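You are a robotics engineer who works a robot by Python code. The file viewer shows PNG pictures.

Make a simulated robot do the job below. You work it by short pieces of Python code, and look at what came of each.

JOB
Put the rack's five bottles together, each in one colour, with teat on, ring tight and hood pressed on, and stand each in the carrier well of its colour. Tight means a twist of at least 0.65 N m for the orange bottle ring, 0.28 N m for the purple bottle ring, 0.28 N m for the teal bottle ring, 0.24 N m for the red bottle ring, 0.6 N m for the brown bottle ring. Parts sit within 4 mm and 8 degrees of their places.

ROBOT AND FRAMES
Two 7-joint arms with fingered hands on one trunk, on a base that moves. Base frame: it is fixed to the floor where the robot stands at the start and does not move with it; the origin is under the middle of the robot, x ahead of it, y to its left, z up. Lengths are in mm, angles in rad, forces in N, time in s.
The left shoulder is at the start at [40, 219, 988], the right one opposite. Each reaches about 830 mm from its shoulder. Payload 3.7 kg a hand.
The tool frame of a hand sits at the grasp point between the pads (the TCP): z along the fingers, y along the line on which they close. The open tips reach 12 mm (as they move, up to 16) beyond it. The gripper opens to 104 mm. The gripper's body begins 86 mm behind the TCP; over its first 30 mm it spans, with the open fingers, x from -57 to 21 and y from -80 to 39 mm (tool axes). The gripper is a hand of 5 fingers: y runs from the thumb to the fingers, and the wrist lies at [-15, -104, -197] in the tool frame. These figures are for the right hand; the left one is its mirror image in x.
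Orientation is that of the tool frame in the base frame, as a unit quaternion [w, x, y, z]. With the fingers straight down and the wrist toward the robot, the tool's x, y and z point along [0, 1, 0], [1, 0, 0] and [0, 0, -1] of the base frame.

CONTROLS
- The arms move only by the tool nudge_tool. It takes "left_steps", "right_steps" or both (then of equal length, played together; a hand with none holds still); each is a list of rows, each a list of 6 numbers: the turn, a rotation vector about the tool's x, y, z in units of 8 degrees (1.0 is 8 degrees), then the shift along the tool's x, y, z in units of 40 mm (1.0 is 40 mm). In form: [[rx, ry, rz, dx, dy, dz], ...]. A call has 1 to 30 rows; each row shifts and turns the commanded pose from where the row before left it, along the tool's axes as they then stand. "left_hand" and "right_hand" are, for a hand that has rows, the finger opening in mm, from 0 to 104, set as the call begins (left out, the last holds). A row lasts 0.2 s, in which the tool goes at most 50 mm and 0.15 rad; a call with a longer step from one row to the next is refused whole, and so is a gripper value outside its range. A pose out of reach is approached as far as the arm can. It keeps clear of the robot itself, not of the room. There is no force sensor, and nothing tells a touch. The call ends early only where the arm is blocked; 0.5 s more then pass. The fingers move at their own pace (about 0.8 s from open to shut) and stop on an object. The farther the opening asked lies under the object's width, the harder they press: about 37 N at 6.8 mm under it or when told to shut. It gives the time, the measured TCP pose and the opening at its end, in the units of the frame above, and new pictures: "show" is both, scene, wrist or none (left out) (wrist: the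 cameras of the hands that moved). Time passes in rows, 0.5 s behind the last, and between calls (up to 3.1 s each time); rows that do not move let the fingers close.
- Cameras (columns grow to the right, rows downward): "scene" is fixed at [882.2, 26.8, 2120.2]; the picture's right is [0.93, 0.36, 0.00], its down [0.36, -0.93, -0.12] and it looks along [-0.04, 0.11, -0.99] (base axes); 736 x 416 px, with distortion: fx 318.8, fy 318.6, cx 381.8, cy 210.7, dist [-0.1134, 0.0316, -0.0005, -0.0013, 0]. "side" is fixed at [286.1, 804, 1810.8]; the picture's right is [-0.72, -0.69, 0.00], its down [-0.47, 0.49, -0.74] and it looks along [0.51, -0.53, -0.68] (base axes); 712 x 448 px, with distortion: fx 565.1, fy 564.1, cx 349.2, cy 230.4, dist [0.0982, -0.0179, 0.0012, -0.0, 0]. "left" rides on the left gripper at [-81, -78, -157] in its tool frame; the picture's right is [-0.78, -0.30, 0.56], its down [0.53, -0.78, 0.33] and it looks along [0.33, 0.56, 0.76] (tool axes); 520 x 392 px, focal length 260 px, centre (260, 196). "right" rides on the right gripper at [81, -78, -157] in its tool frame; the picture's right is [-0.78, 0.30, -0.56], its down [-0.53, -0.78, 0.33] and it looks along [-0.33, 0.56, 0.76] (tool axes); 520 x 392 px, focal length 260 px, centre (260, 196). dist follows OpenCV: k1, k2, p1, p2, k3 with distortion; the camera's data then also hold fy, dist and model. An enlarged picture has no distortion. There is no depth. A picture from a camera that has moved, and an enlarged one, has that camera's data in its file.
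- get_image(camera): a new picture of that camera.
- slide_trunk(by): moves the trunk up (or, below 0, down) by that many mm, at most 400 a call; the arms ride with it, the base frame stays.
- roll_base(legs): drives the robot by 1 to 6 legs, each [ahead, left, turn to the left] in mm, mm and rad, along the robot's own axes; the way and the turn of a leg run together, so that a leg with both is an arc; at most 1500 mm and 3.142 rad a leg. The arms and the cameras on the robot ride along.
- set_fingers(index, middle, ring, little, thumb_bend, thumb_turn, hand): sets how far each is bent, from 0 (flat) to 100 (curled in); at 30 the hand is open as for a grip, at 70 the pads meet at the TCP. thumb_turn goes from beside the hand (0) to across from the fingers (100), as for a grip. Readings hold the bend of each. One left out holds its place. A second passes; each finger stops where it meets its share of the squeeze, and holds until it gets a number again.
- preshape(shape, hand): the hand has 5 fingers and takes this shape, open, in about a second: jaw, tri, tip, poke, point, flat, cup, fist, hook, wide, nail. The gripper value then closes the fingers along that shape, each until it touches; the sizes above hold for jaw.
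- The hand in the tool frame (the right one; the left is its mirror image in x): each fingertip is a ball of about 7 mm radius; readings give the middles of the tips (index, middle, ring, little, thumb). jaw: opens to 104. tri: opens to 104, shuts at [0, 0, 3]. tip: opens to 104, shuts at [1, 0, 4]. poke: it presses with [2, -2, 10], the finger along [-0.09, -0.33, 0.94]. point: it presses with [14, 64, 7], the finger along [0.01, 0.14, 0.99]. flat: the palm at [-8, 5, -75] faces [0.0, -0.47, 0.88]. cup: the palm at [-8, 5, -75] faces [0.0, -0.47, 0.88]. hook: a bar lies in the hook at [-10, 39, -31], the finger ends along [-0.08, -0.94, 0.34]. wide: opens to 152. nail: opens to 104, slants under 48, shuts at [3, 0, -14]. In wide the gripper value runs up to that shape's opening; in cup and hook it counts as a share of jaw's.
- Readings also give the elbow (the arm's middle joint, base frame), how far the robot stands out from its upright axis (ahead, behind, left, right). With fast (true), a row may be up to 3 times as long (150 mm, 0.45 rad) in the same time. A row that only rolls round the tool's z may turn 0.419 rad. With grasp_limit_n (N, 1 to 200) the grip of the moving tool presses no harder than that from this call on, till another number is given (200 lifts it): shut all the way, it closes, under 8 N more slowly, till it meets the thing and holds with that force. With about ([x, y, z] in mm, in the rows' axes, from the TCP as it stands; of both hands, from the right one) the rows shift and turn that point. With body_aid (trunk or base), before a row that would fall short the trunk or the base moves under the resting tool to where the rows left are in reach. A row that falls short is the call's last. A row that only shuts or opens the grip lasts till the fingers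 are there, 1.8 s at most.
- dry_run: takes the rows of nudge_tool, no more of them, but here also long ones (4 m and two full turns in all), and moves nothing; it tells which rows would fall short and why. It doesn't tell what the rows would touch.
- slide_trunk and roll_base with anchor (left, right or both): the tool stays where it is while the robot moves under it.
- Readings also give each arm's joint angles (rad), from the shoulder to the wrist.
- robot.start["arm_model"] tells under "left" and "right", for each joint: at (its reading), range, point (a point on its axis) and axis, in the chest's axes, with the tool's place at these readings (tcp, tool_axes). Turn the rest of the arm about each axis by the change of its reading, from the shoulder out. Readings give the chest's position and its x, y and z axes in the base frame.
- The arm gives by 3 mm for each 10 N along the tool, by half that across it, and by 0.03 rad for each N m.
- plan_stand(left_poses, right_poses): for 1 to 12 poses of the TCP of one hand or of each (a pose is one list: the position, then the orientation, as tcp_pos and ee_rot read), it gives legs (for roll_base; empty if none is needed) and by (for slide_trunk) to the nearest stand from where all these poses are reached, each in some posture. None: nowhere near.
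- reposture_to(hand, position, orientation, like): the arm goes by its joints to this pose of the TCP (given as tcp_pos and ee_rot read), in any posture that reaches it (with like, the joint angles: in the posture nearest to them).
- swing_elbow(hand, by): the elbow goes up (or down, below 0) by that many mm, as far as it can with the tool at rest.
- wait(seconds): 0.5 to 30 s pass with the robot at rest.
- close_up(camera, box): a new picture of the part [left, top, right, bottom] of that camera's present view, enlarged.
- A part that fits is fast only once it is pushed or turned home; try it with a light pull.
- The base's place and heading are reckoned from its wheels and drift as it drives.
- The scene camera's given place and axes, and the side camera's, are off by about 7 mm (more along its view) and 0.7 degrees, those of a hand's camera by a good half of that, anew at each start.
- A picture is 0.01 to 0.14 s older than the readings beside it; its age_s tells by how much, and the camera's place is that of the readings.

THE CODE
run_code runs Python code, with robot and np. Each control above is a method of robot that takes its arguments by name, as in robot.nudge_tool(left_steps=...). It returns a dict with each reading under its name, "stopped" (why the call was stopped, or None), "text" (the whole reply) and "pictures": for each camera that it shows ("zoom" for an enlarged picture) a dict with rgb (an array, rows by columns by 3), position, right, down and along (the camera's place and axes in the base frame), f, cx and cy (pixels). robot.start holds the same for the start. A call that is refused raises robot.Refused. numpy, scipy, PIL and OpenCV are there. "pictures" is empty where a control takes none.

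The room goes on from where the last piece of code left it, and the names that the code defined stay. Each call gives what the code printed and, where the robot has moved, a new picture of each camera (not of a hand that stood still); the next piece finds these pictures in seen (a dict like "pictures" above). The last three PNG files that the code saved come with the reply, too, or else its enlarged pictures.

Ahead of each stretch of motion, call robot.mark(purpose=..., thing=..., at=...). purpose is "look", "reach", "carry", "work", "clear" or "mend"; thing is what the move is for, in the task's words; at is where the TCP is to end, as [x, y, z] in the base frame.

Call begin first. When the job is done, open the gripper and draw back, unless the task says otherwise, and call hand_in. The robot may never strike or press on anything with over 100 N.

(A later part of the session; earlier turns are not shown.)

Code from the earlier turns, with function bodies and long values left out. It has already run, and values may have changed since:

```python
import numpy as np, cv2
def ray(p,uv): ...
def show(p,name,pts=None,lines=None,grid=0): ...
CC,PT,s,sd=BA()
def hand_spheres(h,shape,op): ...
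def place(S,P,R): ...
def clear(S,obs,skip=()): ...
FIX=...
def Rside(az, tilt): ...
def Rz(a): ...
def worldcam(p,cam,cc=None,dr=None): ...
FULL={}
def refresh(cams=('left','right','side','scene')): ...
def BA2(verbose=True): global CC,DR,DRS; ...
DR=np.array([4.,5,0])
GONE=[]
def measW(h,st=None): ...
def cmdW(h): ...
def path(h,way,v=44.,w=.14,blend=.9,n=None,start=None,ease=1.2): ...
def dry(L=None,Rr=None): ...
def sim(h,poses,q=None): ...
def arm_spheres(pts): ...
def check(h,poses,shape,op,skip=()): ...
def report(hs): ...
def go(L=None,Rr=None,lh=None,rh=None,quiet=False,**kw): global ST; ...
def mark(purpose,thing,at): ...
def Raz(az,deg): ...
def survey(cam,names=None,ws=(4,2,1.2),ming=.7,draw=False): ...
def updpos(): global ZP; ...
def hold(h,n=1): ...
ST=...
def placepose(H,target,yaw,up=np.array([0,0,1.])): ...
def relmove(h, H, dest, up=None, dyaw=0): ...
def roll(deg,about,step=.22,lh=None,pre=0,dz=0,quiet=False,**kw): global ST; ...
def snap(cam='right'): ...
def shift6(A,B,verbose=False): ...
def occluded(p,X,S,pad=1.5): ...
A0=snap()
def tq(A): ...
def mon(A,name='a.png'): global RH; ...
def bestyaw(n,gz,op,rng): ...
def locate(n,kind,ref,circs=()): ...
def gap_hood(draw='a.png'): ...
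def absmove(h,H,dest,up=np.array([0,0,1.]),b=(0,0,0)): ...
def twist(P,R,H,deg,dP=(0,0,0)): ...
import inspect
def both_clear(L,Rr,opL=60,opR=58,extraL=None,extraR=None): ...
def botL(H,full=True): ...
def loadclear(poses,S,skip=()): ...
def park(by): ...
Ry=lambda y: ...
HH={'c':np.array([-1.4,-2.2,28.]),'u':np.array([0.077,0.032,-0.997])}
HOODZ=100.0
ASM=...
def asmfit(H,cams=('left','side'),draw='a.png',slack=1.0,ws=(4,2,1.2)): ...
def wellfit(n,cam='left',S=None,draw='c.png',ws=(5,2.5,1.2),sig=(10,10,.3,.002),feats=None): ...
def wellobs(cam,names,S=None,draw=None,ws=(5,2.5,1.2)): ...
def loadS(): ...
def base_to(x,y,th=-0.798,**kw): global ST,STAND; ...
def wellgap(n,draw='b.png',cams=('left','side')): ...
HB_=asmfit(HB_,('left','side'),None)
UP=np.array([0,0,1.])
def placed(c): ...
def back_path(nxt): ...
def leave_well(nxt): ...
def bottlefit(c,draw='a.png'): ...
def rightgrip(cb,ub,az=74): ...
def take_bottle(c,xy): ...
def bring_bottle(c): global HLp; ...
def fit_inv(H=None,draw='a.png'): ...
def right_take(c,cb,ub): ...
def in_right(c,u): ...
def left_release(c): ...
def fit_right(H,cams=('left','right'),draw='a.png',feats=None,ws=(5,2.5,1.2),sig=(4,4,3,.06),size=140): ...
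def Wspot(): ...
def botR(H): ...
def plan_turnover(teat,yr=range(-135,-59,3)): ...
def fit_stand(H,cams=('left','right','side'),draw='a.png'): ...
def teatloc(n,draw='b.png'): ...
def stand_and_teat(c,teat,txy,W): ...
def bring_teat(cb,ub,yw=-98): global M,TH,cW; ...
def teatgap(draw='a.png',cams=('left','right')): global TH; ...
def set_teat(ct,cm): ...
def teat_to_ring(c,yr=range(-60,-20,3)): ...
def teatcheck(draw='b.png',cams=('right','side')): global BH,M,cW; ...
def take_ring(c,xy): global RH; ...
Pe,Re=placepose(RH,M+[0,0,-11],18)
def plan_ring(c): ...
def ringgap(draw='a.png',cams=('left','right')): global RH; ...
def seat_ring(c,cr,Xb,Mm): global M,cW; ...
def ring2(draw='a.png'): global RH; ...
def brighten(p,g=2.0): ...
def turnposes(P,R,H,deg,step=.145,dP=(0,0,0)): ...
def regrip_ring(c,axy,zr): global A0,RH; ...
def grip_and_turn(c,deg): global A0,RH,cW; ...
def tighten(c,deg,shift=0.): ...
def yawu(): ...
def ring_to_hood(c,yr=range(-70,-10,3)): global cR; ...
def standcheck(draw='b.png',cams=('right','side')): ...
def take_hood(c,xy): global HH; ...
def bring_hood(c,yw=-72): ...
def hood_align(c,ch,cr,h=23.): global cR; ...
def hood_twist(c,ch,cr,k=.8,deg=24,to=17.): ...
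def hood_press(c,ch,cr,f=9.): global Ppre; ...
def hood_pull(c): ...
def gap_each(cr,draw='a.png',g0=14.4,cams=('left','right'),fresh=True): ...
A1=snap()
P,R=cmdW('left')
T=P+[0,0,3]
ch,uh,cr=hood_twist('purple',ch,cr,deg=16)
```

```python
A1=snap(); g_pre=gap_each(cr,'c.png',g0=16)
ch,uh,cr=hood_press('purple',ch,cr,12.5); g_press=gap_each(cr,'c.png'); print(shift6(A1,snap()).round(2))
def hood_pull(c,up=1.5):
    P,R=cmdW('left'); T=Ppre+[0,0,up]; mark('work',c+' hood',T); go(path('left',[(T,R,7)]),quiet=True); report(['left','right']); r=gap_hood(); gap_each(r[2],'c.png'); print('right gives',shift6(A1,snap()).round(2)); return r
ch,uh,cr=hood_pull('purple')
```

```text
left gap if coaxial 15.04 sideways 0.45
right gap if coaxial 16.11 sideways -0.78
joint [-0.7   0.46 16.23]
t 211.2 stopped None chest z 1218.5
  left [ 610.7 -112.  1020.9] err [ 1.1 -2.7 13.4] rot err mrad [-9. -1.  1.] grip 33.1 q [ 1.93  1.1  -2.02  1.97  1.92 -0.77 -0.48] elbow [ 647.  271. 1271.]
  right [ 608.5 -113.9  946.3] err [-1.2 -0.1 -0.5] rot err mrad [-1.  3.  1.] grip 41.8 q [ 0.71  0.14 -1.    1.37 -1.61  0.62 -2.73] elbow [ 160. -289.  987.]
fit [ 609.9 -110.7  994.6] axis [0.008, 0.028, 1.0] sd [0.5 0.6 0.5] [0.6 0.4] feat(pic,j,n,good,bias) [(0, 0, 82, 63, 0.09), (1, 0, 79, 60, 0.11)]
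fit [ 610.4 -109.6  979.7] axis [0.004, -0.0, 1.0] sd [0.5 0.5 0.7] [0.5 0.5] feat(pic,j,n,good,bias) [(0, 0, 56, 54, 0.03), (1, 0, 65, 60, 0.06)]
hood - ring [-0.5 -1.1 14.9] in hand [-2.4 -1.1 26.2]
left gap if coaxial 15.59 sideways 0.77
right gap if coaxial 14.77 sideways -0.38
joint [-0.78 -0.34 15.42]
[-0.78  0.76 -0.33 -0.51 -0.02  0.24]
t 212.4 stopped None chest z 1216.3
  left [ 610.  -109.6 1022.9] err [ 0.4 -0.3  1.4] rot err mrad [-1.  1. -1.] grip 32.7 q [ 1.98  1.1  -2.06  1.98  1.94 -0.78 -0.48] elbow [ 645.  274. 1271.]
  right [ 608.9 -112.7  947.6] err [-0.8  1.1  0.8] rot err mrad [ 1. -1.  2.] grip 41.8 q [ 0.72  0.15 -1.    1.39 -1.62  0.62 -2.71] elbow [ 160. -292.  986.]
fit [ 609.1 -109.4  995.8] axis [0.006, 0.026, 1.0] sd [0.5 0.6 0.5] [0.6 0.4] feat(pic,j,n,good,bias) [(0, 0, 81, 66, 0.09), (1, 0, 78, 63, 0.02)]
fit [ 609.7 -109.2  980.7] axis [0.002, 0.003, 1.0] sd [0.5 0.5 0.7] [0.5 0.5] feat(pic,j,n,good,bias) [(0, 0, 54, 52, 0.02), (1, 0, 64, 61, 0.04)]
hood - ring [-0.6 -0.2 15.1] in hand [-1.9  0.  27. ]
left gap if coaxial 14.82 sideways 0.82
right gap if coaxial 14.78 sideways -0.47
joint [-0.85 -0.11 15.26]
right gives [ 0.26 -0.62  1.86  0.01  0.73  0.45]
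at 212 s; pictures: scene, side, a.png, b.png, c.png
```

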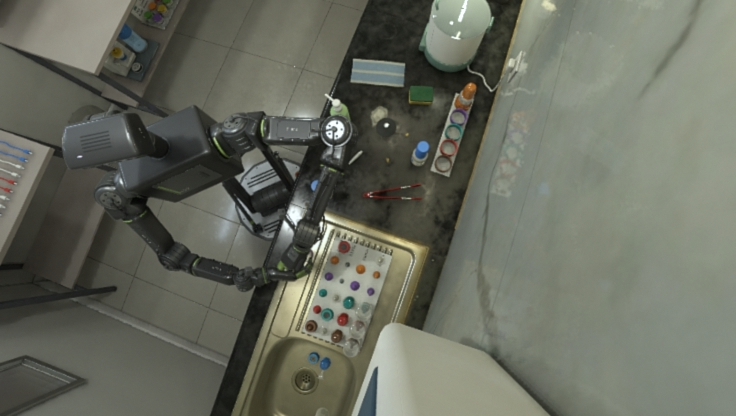

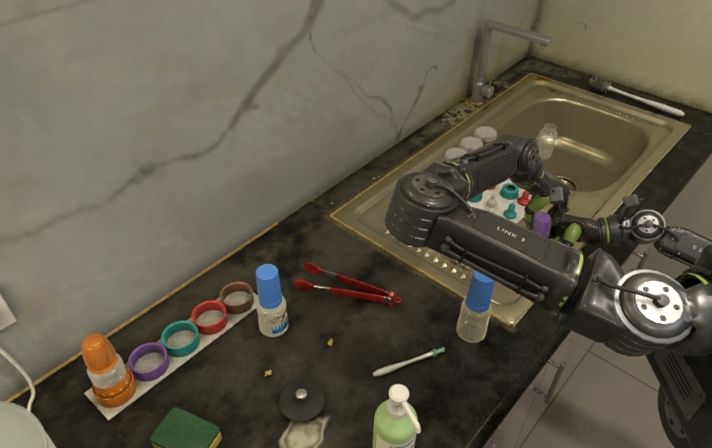

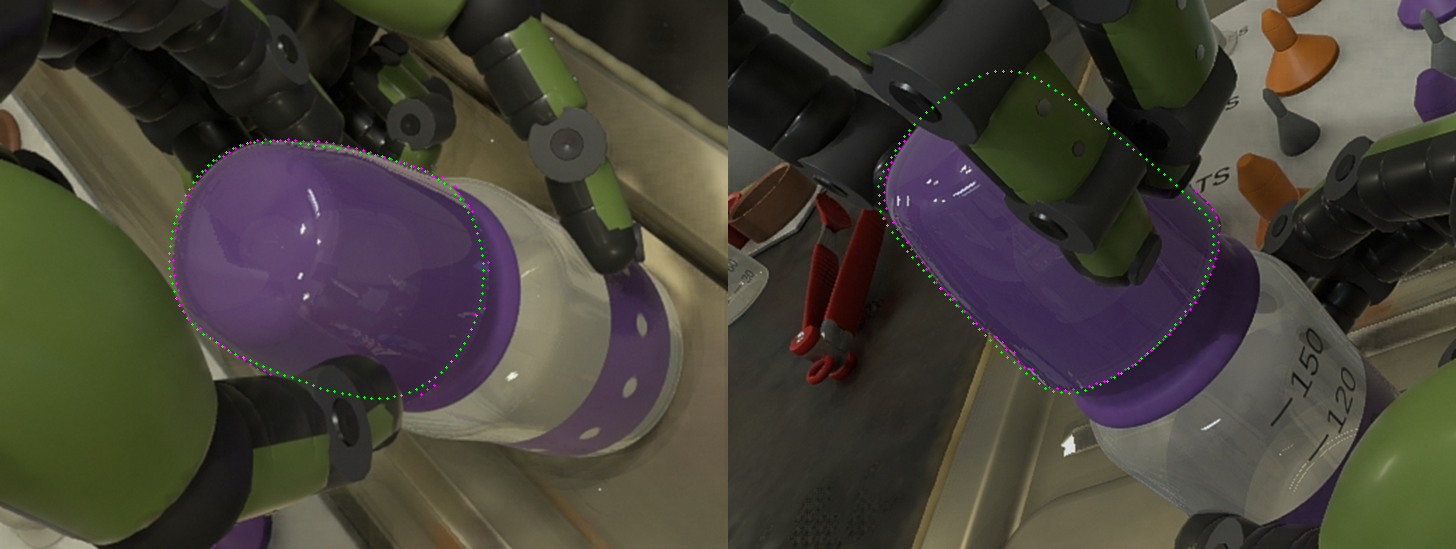

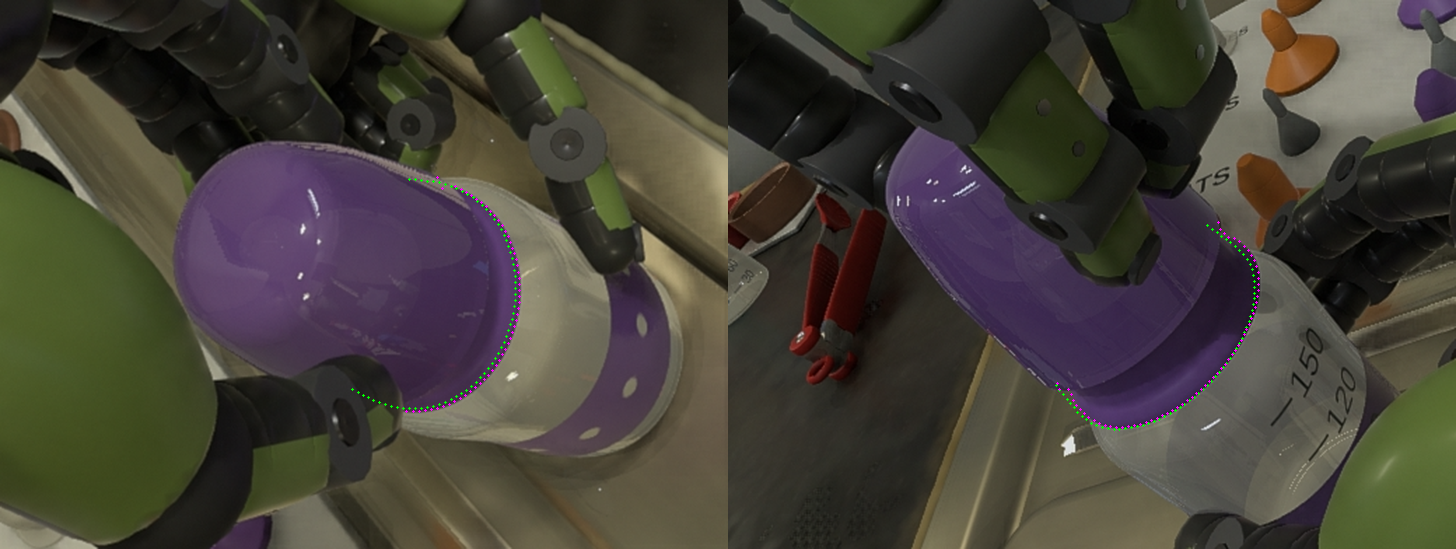

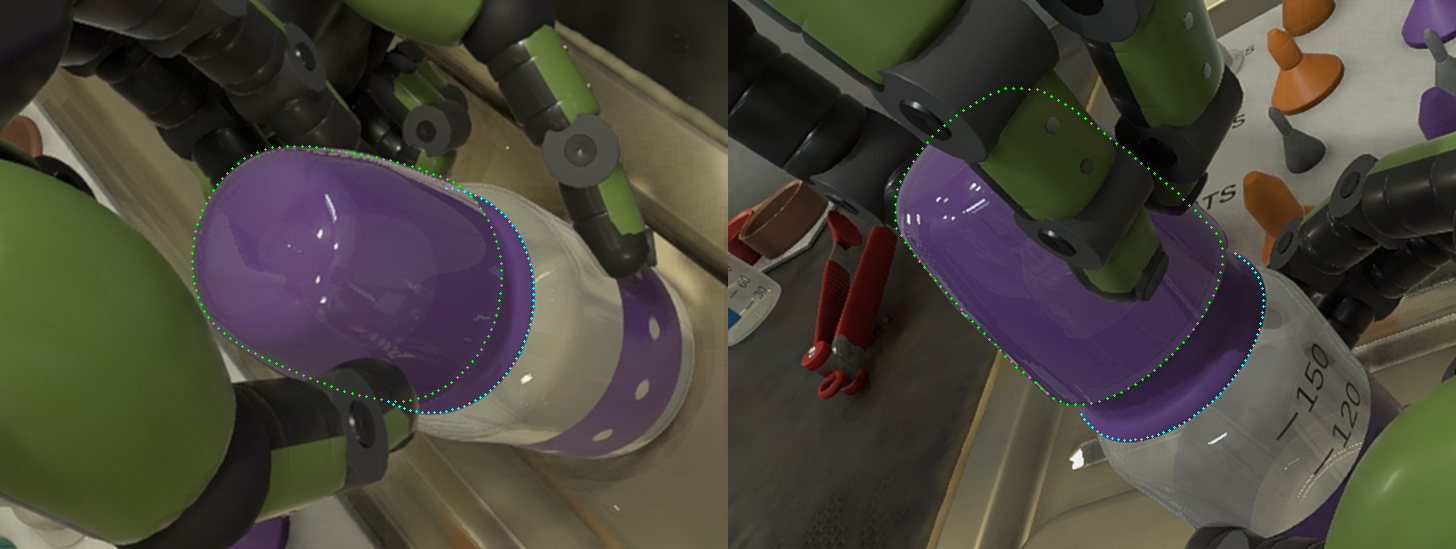

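```python
def plan_carry(c):
    global HB_,Pe,DY
    FIX.pop('work',None); by=ST['robot x, y, heading'][1]
    u=HH['u']/np.linalg.norm(HH['u']); P,R=measW('left'); u=(u+R.T@UP)/2; u/=np.linalg.norm(u); HB_={'c':HH['c']-u*HOODZ,'u':u}
    P,R=cmdW('right'); z=R[:,2]; R0=Rside(74,20); Pa=P-z*72+[0,0,30]; Pp,Rp=park(by)
    way=[(P-z*45+[0,0,6],R,22),(Pa,Raz(47,20)@R0)]
    for a,t,up in ((55,.3,35),(90,.55,30),(135,.8,12)): way.append((Pa+(Pp-Pa)*t+[0,0,up],Raz(47,a)@R0))
    way.append((Pp,Rp)); Rr=hold('right',2)+path('right',way,w=.145)
    w=PT['W'+c]; DY=w[1]-383-by; P,R=cmdW('left'); y0=yawu(); Ry=lambda y:placepose(HB_,[0,0,0],y)[1]
    Pe,Re=placepose(HB_,np.r_[w[:2]-[0,DY],962],10); s=by-136.7
    way=[(P+[0,0,55],R,18),(np.array([715,15+s,1105.]),Ry(y0+18)),(np.array([850,130+s,1105.]),Ry(y0*.5)),(np.array([965,275+s,1102.]),Ry(-20)),(np.array([988,400+s,1096.]),Ry(-2)),(Pe,Re)]
    L=hold('left',3)+path('left',way,v=38,w=.125,blend=2)
    check('left',L,'tri',30); check('right',Rr,'tri',76); both_clear(L,Rr,30,76,botL(HB_)); loadclear(L,botL(HB_)); assert dry(L,Rr)
    q=sim('left',L)[-1][2]
    for dy in np.linspace(0,DY,4):
        print(round(dy),'right',clear(place(hand_spheres('right','tri',76),Pp+[0,dy,0],Rp),FIX),'left',clear(place(np.vstack([botL(HB_),hand_spheres('left','tri',30)]),Pe+[0,dy,0],Re),FIX),'arm',clear(arm_spheres(q+[0,dy,0]),FIX))
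    return L,Rr
L,Rr=plan_carry('purple')
```

```text
left 29 rows; clear (43.0, 'blueA', 26) over top 105 arm 63.9 ik err 0.001 margin 0.45 q [ 2.4   1.56 -2.05  0.73  1.21 -1.17  0.1 ] elbow [ 589.  398. 1225.]
right 28 rows; clear (47.3, 'rpeg_purple', 0) over top 10 arm 343.9 ik err 0.001 margin 0.27 q [ 0.75  0.59 -0.97  1.74 -0.41  0.91 -0.24] elbow [  55. -369. 1025.]
between hands min 7 at 0 [7, 7, 8, 15, 26, 33, 42, 53, 77, 109, 146, 183]
load clear (31.4, 'rpeg_orange') at 9
dry: every row is in reach
0 right (269.8, 'blueB') left (47.1, 'blueA') arm (64.0, 'soap')
55 right (219.4, 'blueB') left (82.2, 'blueA') arm (63.2, 'soap')
111 right (171.6, 'blueB') left (67.9, 'placed_orange') arm (68.3, 'soap')
166 right (128.6, 'blueB') left (12.4, 'placed_orange') arm (68.7, 'soap')
at 212 s; pictures: scene, side
```

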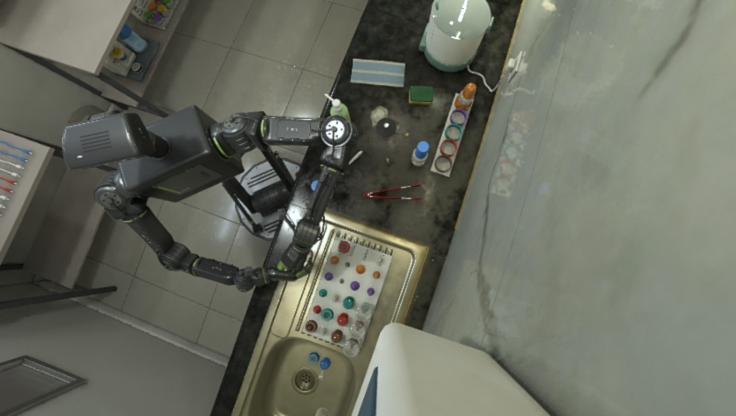

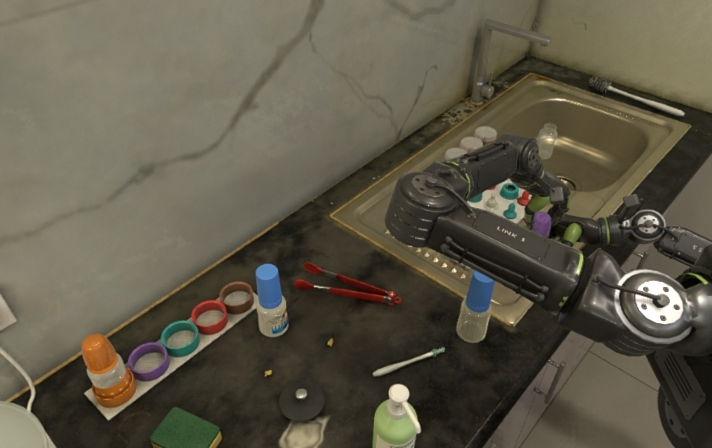

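```python
exec(inspect.getsource(plan_carry).replace("w[:2]-[0,DY],962","w[:2]-[0,DY+18],962").replace("988,400+s,1096","986,385+s,1096"))
def carry(c,L,Rr):
    global HB_
    mark('carry',c+' bottle',Pe); go(L,Rr,rh=76)
    HB_=asmfit(HB_,('left','side'),'a.png')
    mark('carry',c+' bottle',measW('left')[0]+[0,DY,0]); base_to(155.3,ST['robot x, y, heading'][1]+DY)
L,Rr=plan_carry('purple'); carry('purple',L,Rr)
wellobs('left',['Wteal','Wred'],loadS(),draw='c.png',ws=(8,4,2,1.2))
```

```text
left 28 rows; clear (41.5, 'blueA', 26) over top 105 arm 61.0 ik err 0.001 margin 0.45 q [ 2.4   1.57 -2.06  0.81  1.18 -1.19  0.17] elbow [ 588.  400. 1222.]
right 28 rows; clear (47.3, 'rpeg_purple', 0) over top 10 arm 343.9 ik err 0.001 margin 0.27 q [ 0.75  0.59 -0.97  1.74 -0.41  0.91 -0.24] elbow [  55. -369. 1025.]
between hands min 7 at 0 [7, 7, 8, 15, 26, 33, 42, 54, 80, 114, 151, 189]
load clear (31.8, 'rpeg_orange') at 9
dry: every row is in reach
0 right (269.8, 'blueB') left (39.8, 'blueA') arm (61.0, 'soap')
55 right (219.4, 'blueB') left (69.2, 'blueA') arm (60.4, 'soap')
111 right (171.6, 'blueB') left (85.9, 'placed_orange') arm (66.7, 'soap')
166 right (128.6, 'blueB') left (30.4, 'placed_orange') arm (67.2, 'soap')
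t 219.1 stopped None chest z 1219.7
  left [ 977.6  430.6 1090.5] err [1.6 0.3 1.4] rot err mrad [-0.  5.  1.] grip 33.6 q [ 2.24  1.56 -1.92  0.78  1.2  -1.18  0.16] elbow [ 586.  396. 1231.]
  right [ 488.5 -191.7 1109.8] err [-1.5  0.6 -0.2] rot err mrad [ 1.  0. -0.] grip 76.5 q [ 0.73  0.58 -0.96  1.74 -0.42  0.92 -0.24] elbow [  47. -365. 1022.]
fit [976.2 432.3 965.2] axis [0.015, -0.02, 1.0] sd [0.7 0.7 0.6] [0.1 0.1] feat(pic,j,n,good,bias) [(0, 0, 23, 21, -0.11), (0, 1, 24, 0, -0.98), (0, 2, 22, 13, -0.3), (0, 3, 104, 84, 0.12), (0, 4, 16, 14, 0.19), (1, 0, 31, 31, -0.11), (1, 1, 31, 1, -1.08), (1, 2, 34, 21, -0.1), (1, 3, 82, 61, 0.15), (1, 4, 17, 14, -0.12)]
in hand [ -2.9   0.6 125.3] [ 0.016 -0.003 -1.   ] hood [-1.3  0.4 25.3]
base [159.6, 232.3, -0.8]
t 221.2 stopped None chest z 1219.4
  left [ 975.2  603.6 1089.9] err [ 0.3  0.1 -1.1] rot err mrad [-0.  3.  1.] grip 33.6 q [ 2.24  1.56 -1.92  0.78  1.2  -1.18  0.16] elbow [ 586.  566. 1232.]
  right [ 489.7  -19.7 1110. ] err [-0.   0.4  0. ] rot err mrad [-2.  2. -2.] grip 76.5 q [ 0.74  0.58 -0.96  1.74 -0.42  0.91 -0.24] elbow [  50. -197. 1024.]
left [('Wteal', [-1.3, 1.1, -0.3]), ('Wred', [-1.3, 1.8, -0.3])]
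at 221 s; pictures: scene, right, left, side, a.png, c.png
```

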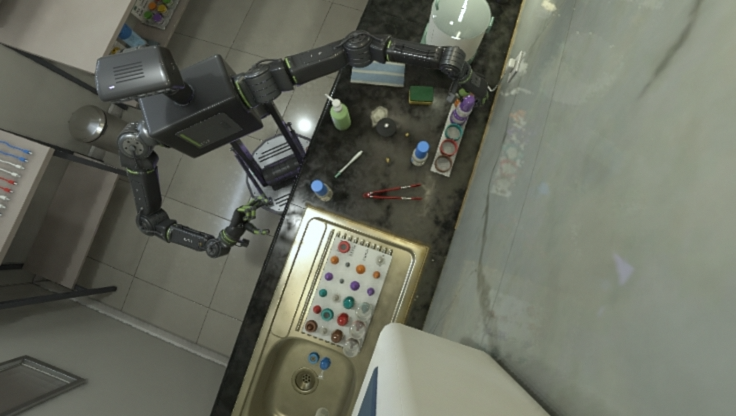

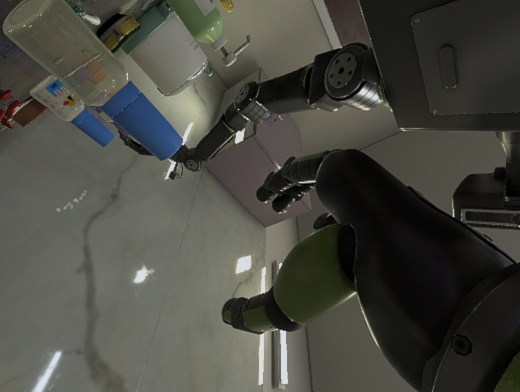

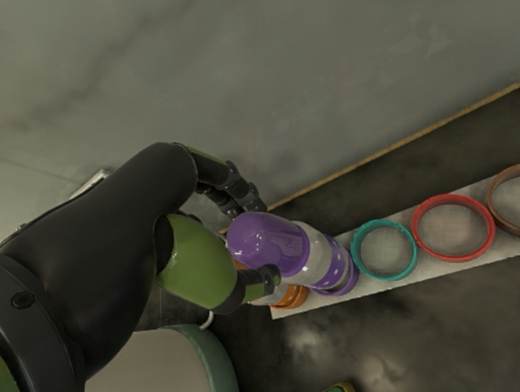

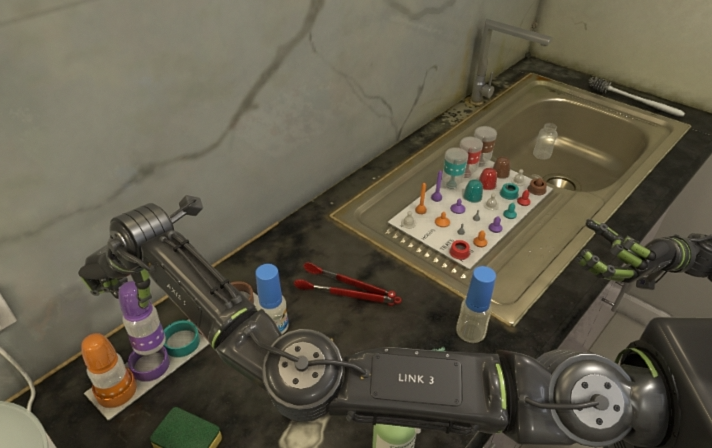

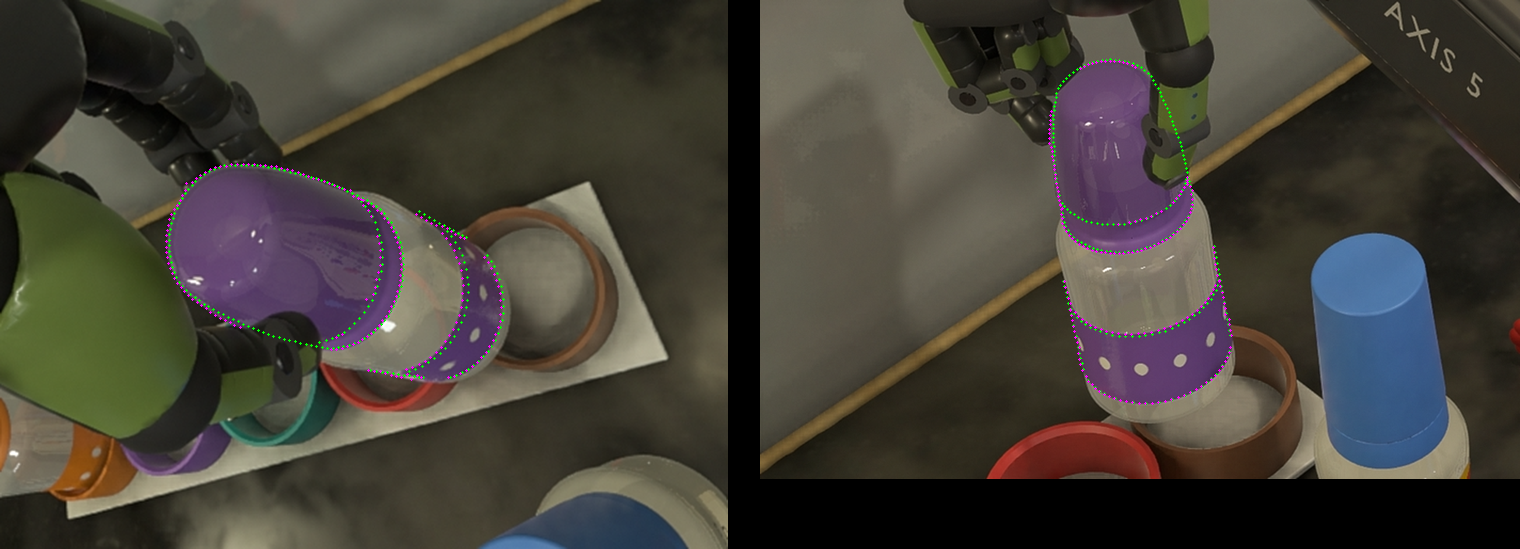

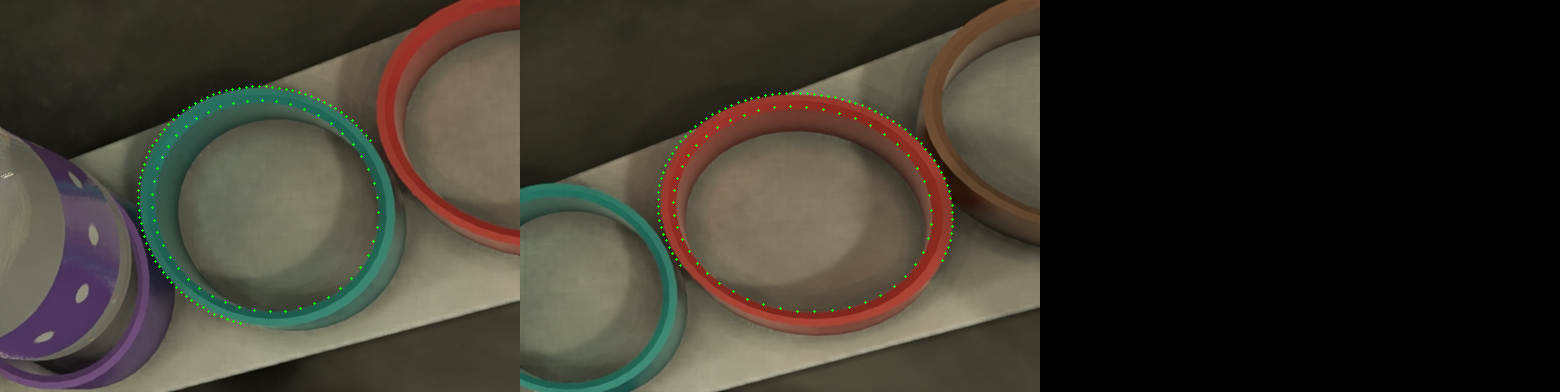

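```python
BA2(False); updpos(); print(DR); ASM[1]=('arc',27.8,49.5)
HB_=asmfit(HB_,('left','side'),'a.png'); rr=wellgap('Wpurple')
```

```text
[2.561 0.383 0.002]
fit [975.7 601.3 964.8] axis [0.016, -0.016, 1.0] sd [0.7 0.7 0.6] [0.1 0.1] feat(pic,j,n,good,bias) [(0, 0, 22, 16, -0.34), (0, 1, 24, 0, -0.73), (0, 2, 23, 13, -0.07), (0, 3, 105, 82, 0.15), (0, 4, 15, 12, 0.2), (1, 0, 31, 30, 0.01), (1, 1, 32, 20, -0.36), (1, 2, 32, 16, 0.07), (1, 3, 73, 54, 0.26), (1, 4, 16, 14, -0.1)]
in hand [ -5.3   0.7 125. ] [ 0.019 -0.001 -1.   ] hood [-3.4  0.6 25. ]
left bottle base [975.1 601.4 964.9] well [976.3 613.4 932. ] bottle-well [ -1.2 -12.   33. ]
side bottle base [976.1 601.2 964.9] well [977.1 613.  932. ] bottle-well [ -1.  -11.7  32.9]
at 221 s; pictures: a.png, b.png
```

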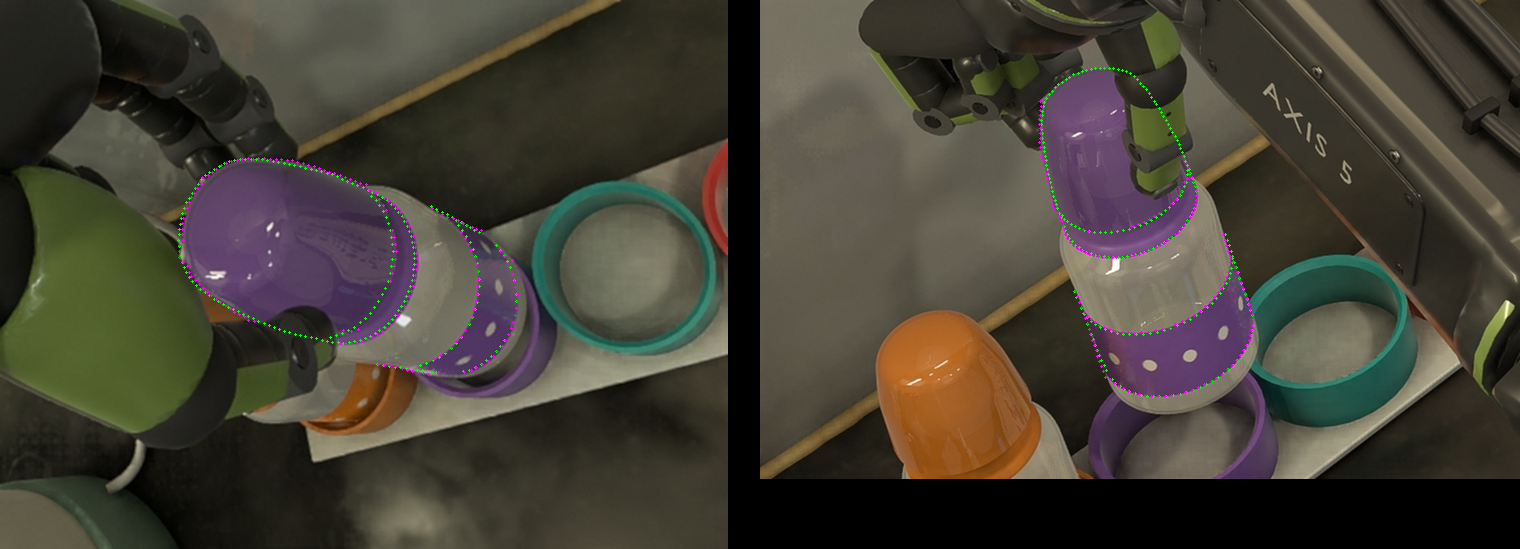

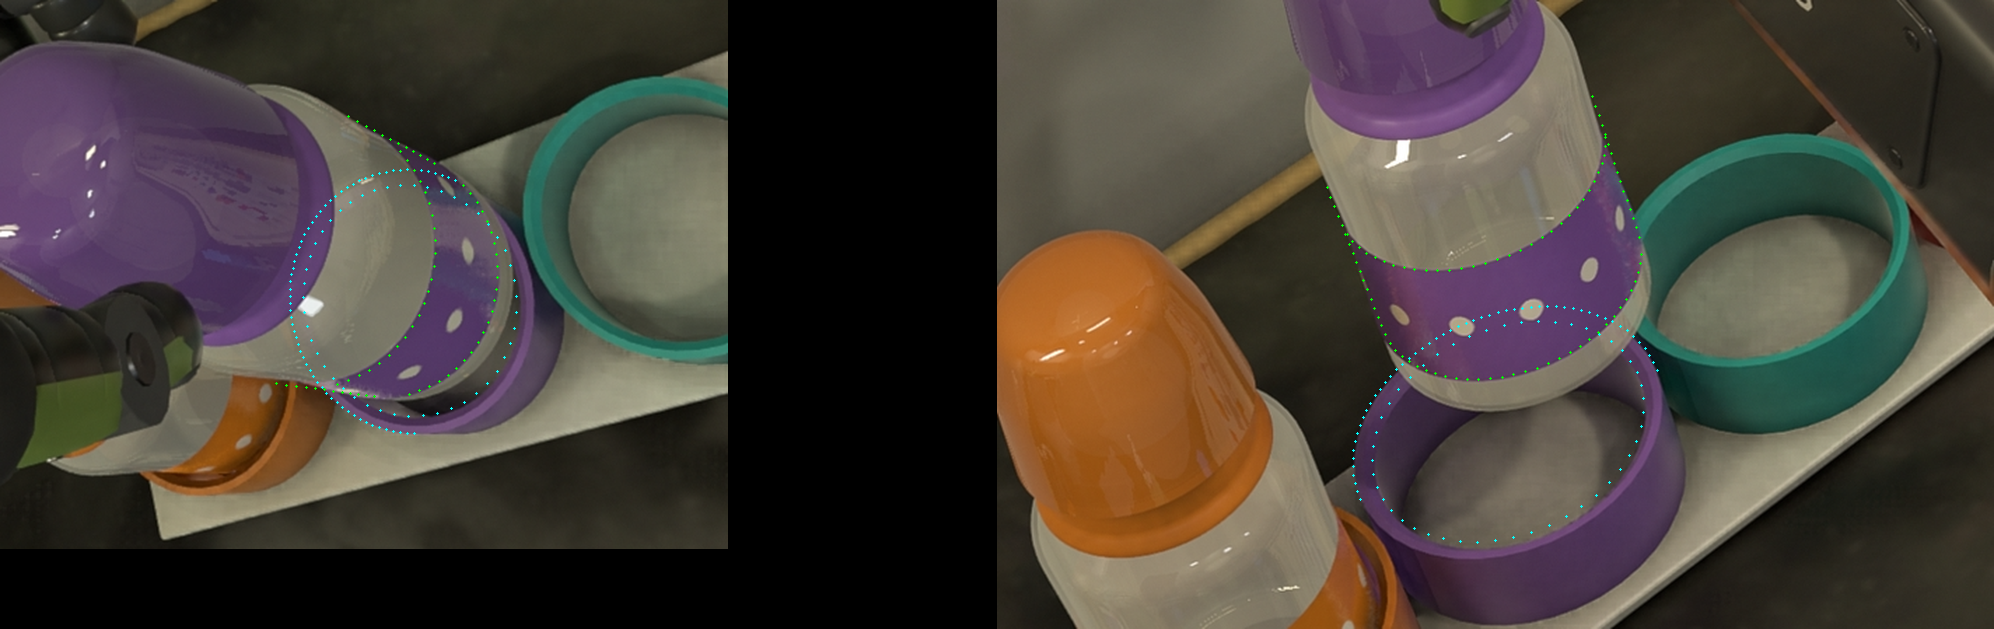

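```python
def insert(c,rr):
    P,R=measW('left'); cb=P+R@HB_['c']; d=np.mean([r[0] for r in rr],0); tgt=cb-d
    P1,R1=relmove('left',HB_,tgt+[0,0,13],UP); P2,R2=relmove('left',HB_,np.r_[tgt[:2],tgt[2]-25.7],UP)
    L=path('left',[(P1,R1,11),(P2,R2,8)],w=.03); check('left',L,'tri',34); check('left',L[-1:],'tri',76); loadclear(L,botL(HB_)); assert dry(L)
    mark('carry',c+' bottle',P2); go(L); return asmfit(HB_,('left','side'),'a.png')
insert('purple',rr)
```

```text
left 9 rows; clear (15.2, 'placed_orange', 8) over top 116 arm 63.4 ik err 0.001 margin 0.54 q [ 2.16  1.63 -2.03  0.82  1.32 -1.01  0.19] elbow [ 578.  583. 1210.]
left 1 rows; clear (15.2, 'placed_orange', 0) over top 116 arm 63.6 ik err 0.000 margin 0.55 q [ 2.15  1.63 -2.01  0.82  1.32 -1.01  0.19] elbow [ 578.  583. 1210.]
load clear (13.0, 'placed_orange') at 3
dry: every row is in reach
t 223.7 stopped None chest z 1220.4
  left [ 976.5  615.5 1033.1] err [ 1.1 -0.4  0.7] rot err mrad [ 1. -2.  2.] grip 33.7 q [ 2.12  1.62 -2.    0.79  1.35 -1.    0.17] elbow [ 575.  577. 1216.]
fit [977.5 613.7 908.3] axis [-0.017, 0.009, 1.0] sd [0.7 0.7 0.6] [0.1 0.1] feat(pic,j,n,good,bias) [(0, 0, 24, 17, 0.34), (0, 1, 24, 8, -0.51), (0, 2, 24, 19, 0.05), (0, 3, 103, 81, 0.02), (0, 4, 15, 9, 0.12), (1, 0, 20, 8, -0.75), (1, 1, 31, 31, -0.11), (1, 2, 29, 16, -0.07), (1, 3, 67, 49, 0.28), (1, 4, 23, 18, -0.05)]
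in hand [ -4.3   0.1 124.7] [ 0.031 -0.01  -0.999] hood [-1.2 -1.  24.8]
at 224 s; pictures: scene, left, side, a.png
```

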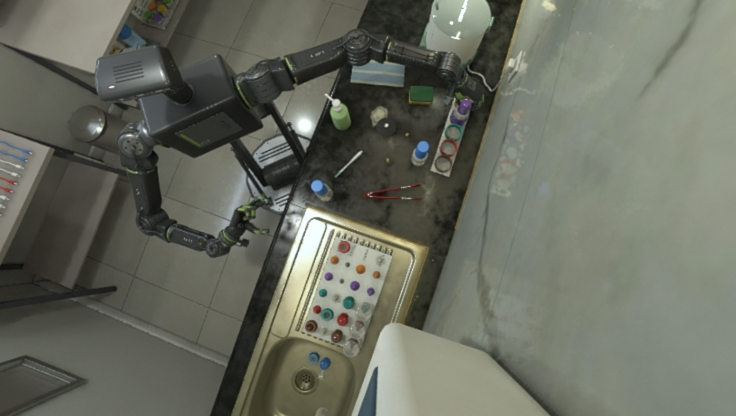

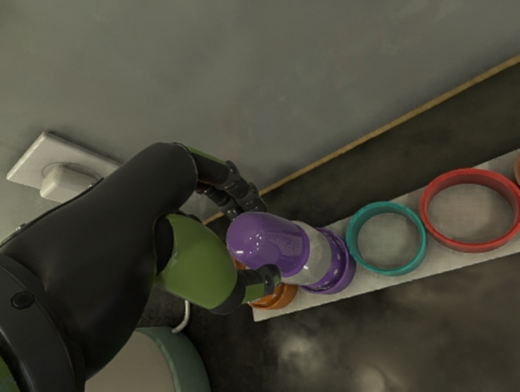

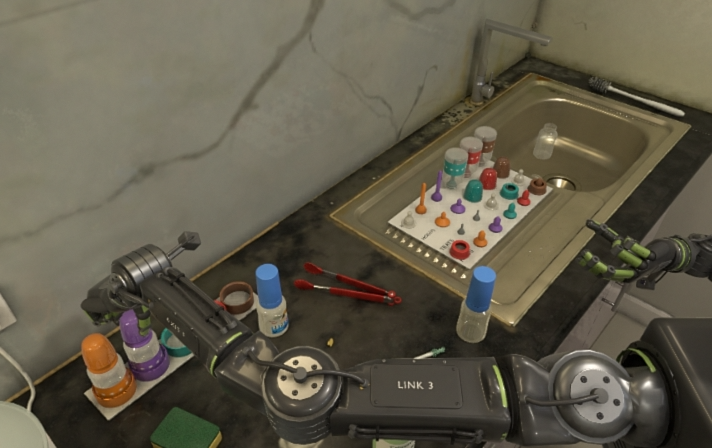

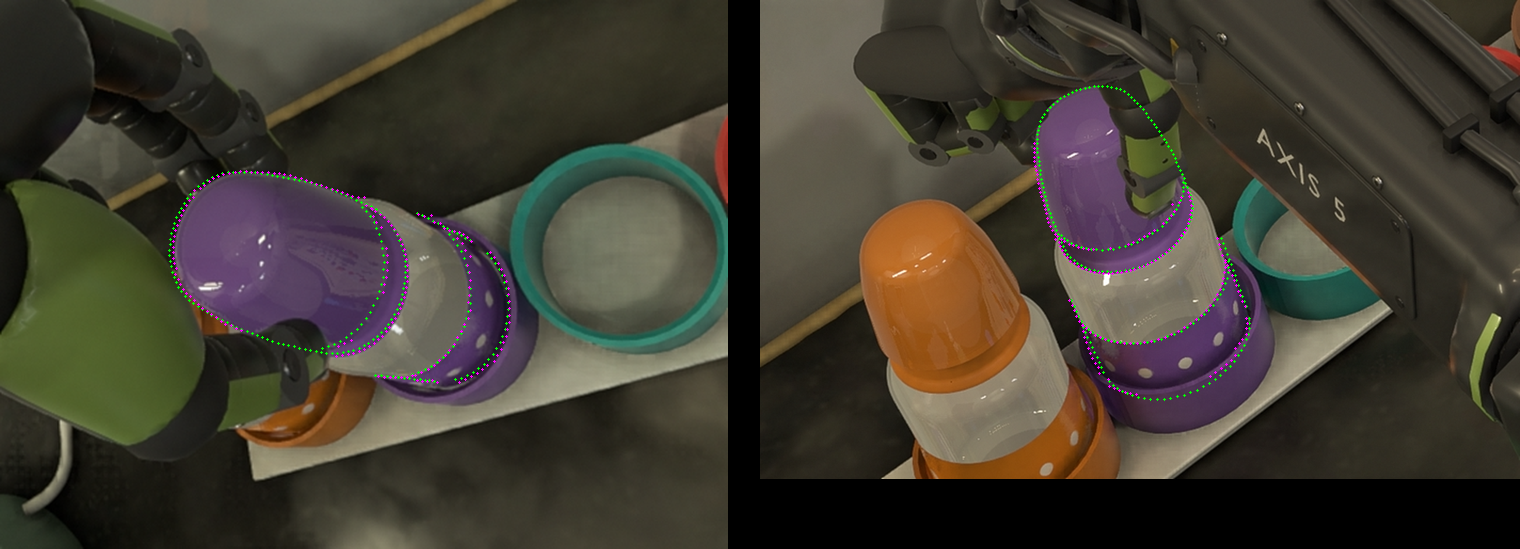

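```python
placed('purple'); leave_well(('purple','teal'))
survey('left',ws=(8,4,2,1.2)); BA2(False); updpos(); print(DR)
cb,ub=bottlefit('teal')
```

```text
left 16 rows; clear (29.4, 'placed_purple', 0) over top 138 arm 69.5 ik err 0.000 margin 0.61 q [ 1.81  0.72 -1.93  1.08  1.39 -0.98  0.77] elbow [ 659.  326. 1272.]
base [157.5, 7.0, -0.793]
t 232.7 stopped None chest z 1217.5
  left [ 892.8 -214.2 1055. ] err [-0.4 -1.5  0.3] rot err mrad [-1.  2. -1.] grip 77.5 q [ 1.84  0.74 -1.97  1.1   1.41 -0.96  0.77] elbow [ 652.  103. 1280.]
  right [ 488.5 -248.5 1110.1] err [-0.6 -1.8 -0.1] rot err mrad [1. 3. 1.] grip 76.5 q [ 0.74  0.58 -0.96  1.75 -0.42  0.9  -0.23] elbow [  51. -426. 1024.]
left [('Rteal', 0.3, 3.0), ('Hteal', 0.2, 2.9), ('Hred', 0.1, 2.9), ('Hbrown', 0.1, 2.9)]
[ 2.235 -2.614  0.003]
fit [ 893.  -215.4 1006.5] axis [0.041, 0.012, -0.999] sd [0.3 0.3 0.3] [0.4 0.3] feat(pic,j,n,good,bias) [(0, 0, 24, 24, 0.07), (0, 1, 22, 22, 0.0), (0, 2, 72, 67, 0.14)]
vs map [-0.5  0.1  0.7]
at 233 s; pictures: scene, right, left, side, a.png
```

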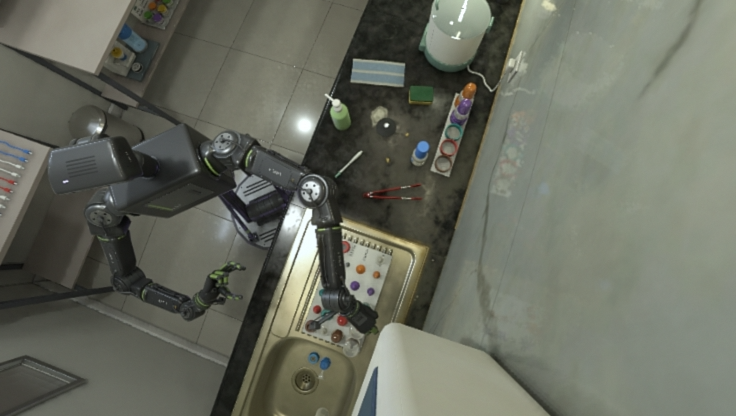

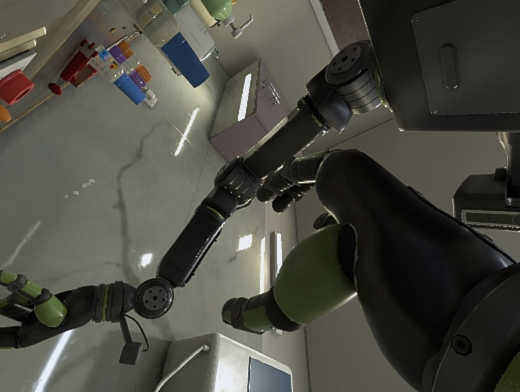

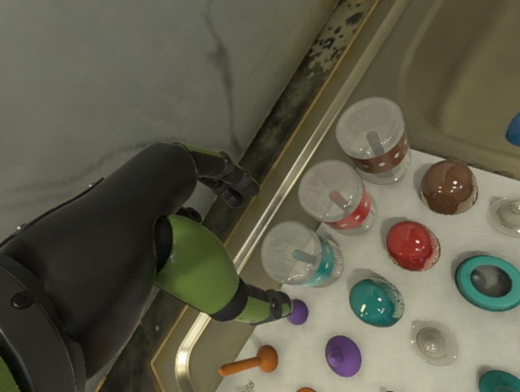

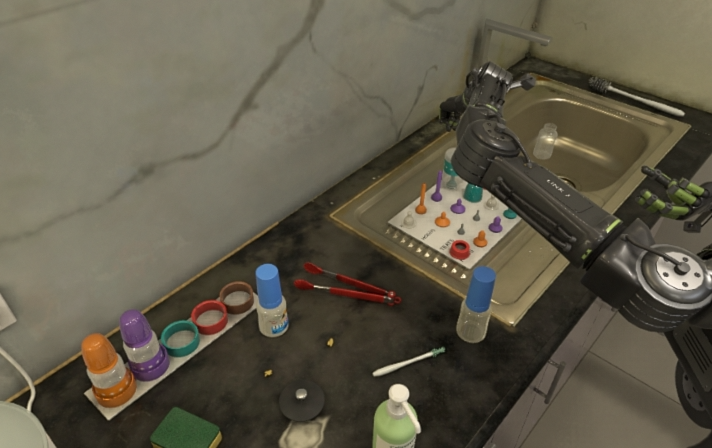

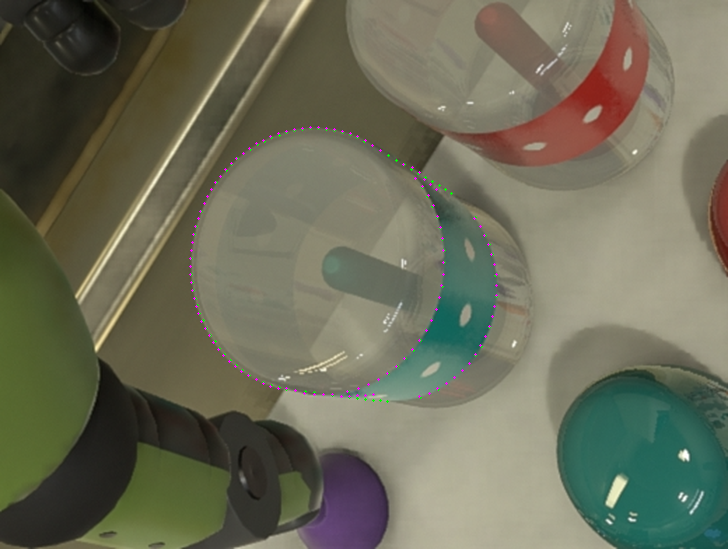

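```python
refresh(['right','scene']); pr=worldcam(FULL['right'],'right'); ps=worldcam(FULL['scene'],'scene')
z=robot.close_up(camera='right',box=[130,270,290,392])['pictures']['zoom']; z=worldcam(z,'right'); show(z,'a.png',grid=40)
for uv in [(170,362),(222,335),(160,390)]:
    o,d=ray(pr,uv); print(uv,[(x,(o+d*(x-o[0])/d[0]).round()) for x in (900,1000,1112)])
for uv in [(395,323),(380,332),(490,355)]:
    o,d=ray(ps,uv); print(uv,[(zz,(o+d*(zz-o[2])/d[2]).round()) for zz in (1400,1600,1800)])
```

```text
(170, 362) [(900, array([ 900., -209., 1402.])), (1000, array([1000., -178., 1487.])), (1112, array([1112., -143., 1583.]))]
(222, 335) [(900, array([ 900., -113., 1559.])), (1000, array([1000.,  -62., 1675.])), (1112, array([1112.,   -5., 1805.]))]
(160, 390) [(900, array([ 900., -258., 1393.])), (1000, array([1000., -237., 1476.])), (1112, array([1112., -212., 1569.]))]
(395, 323) [(1400, array([ 962., -128., 1400.])), (1600, array([ 938.,  -88., 1600.])), (1800, array([ 915.,  -47., 1800.]))]
(380, 332) [(1400, array([ 937., -159., 1400.])), (1600, array([ 921., -110., 1600.])), (1800, array([ 904.,  -61., 1800.]))]
(490, 355) [(1400, array([1190., -122., 1400.])), (1600, array([1104.,  -84., 1600.])), (1800, array([1018.,  -45., 1800.]))]
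at 233 s; pictures: a.png
```

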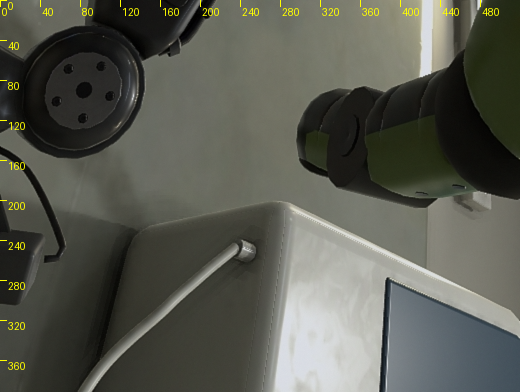

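```python
FIX['heater']=[(1010,-260,1500,2000,150)]
take_bottle('teal',np.array([893.5,-215.4])); GONE.append('bottle_teal')
assert 44<ST['left_grip_width']<53
bring_bottle('teal'); cb,ub,BL=fit_inv()
```

```text
left 5 rows; clear (14.9, 'bottle_red', 4) over top 80 arm 113.2 ik err 0.001 margin 0.56 q [ 1.74  0.73 -2.    1.09  1.36 -0.86  0.82] elbow [ 659.   94. 1251.]
t 234.2 stopped None chest z 1219.0
  left [ 893.7 -213.7  995.7] err [-0.   0.7 -0.3] rot err mrad [-3.  1.  3.] grip 77.5 q [ 1.73  0.74 -1.98  1.1   1.34 -0.86  0.83] elbow [ 654.  101. 1251.]
235.9 47.2 [[-9.6, 31.1, 3.8], [9.1, 29.0, 3.6], [0.2, -32.9, 3.1]]
left 17 rows; clear (13.4, 'bottle_red', 0) over top 84 arm 113.5 ik err 0.000 margin 0.59 q [ 1.9   1.   -1.67  1.77  2.01 -1.11 -0.39] elbow [ 654.  184. 1277.]
right 17 rows; clear (198.6, 'rpeg_red', 16) over top 16 arm 473.8 ik err 0.000 margin 0.77 q [ 0.78  0.38 -1.02  1.53 -0.47  0.91 -0.29] elbow [ 116. -404. 1012.]
between hands min 52 at 16 [247, 250, 258, 269, 279, 271, 259, 248, 238, 222, 207, 177]
load clear (19.3, 'bottle_red') at 0
dry: every row is in reach
t 240.3 stopped None chest z 1217.1
  left [ 625. -197. 1125.] err [-0.   0.9  0. ] rot err mrad [-2. -2.  0.] grip 46.1 q [ 1.91  1.01 -1.68  1.78  2.02 -1.1  -0.39] elbow [ 650.  190. 1277.]
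  right [ 550.8 -225.3 1083.6] err [-1.  -0.8 -0.4] rot err mrad [-0.  3.  5.] grip 87.9 q [ 0.78  0.38 -1.02  1.52 -0.48  0.92 -0.28] elbow [ 114. -401. 1014.]
fit [ 620.2 -195.4 1135.9] axis [0.029, -0.018, -0.999] sd [0.5 0.5 0.5] [0.4 0.3] feat(pic,j,n,good,bias) [(0, 0, 20, 7, 0.63), (0, 1, 24, 21, -0.09), (0, 2, 62, 49, -0.05), (1, 0, 15, 15, 0.03), (1, 1, 29, 20, -0.06), (1, 2, 43, 31, -0.15)]
in left [ -5.    0.1 -10.9] [0.031 0.005 0.999]
at 240 s; pictures: scene, right, left, side, a.png
```

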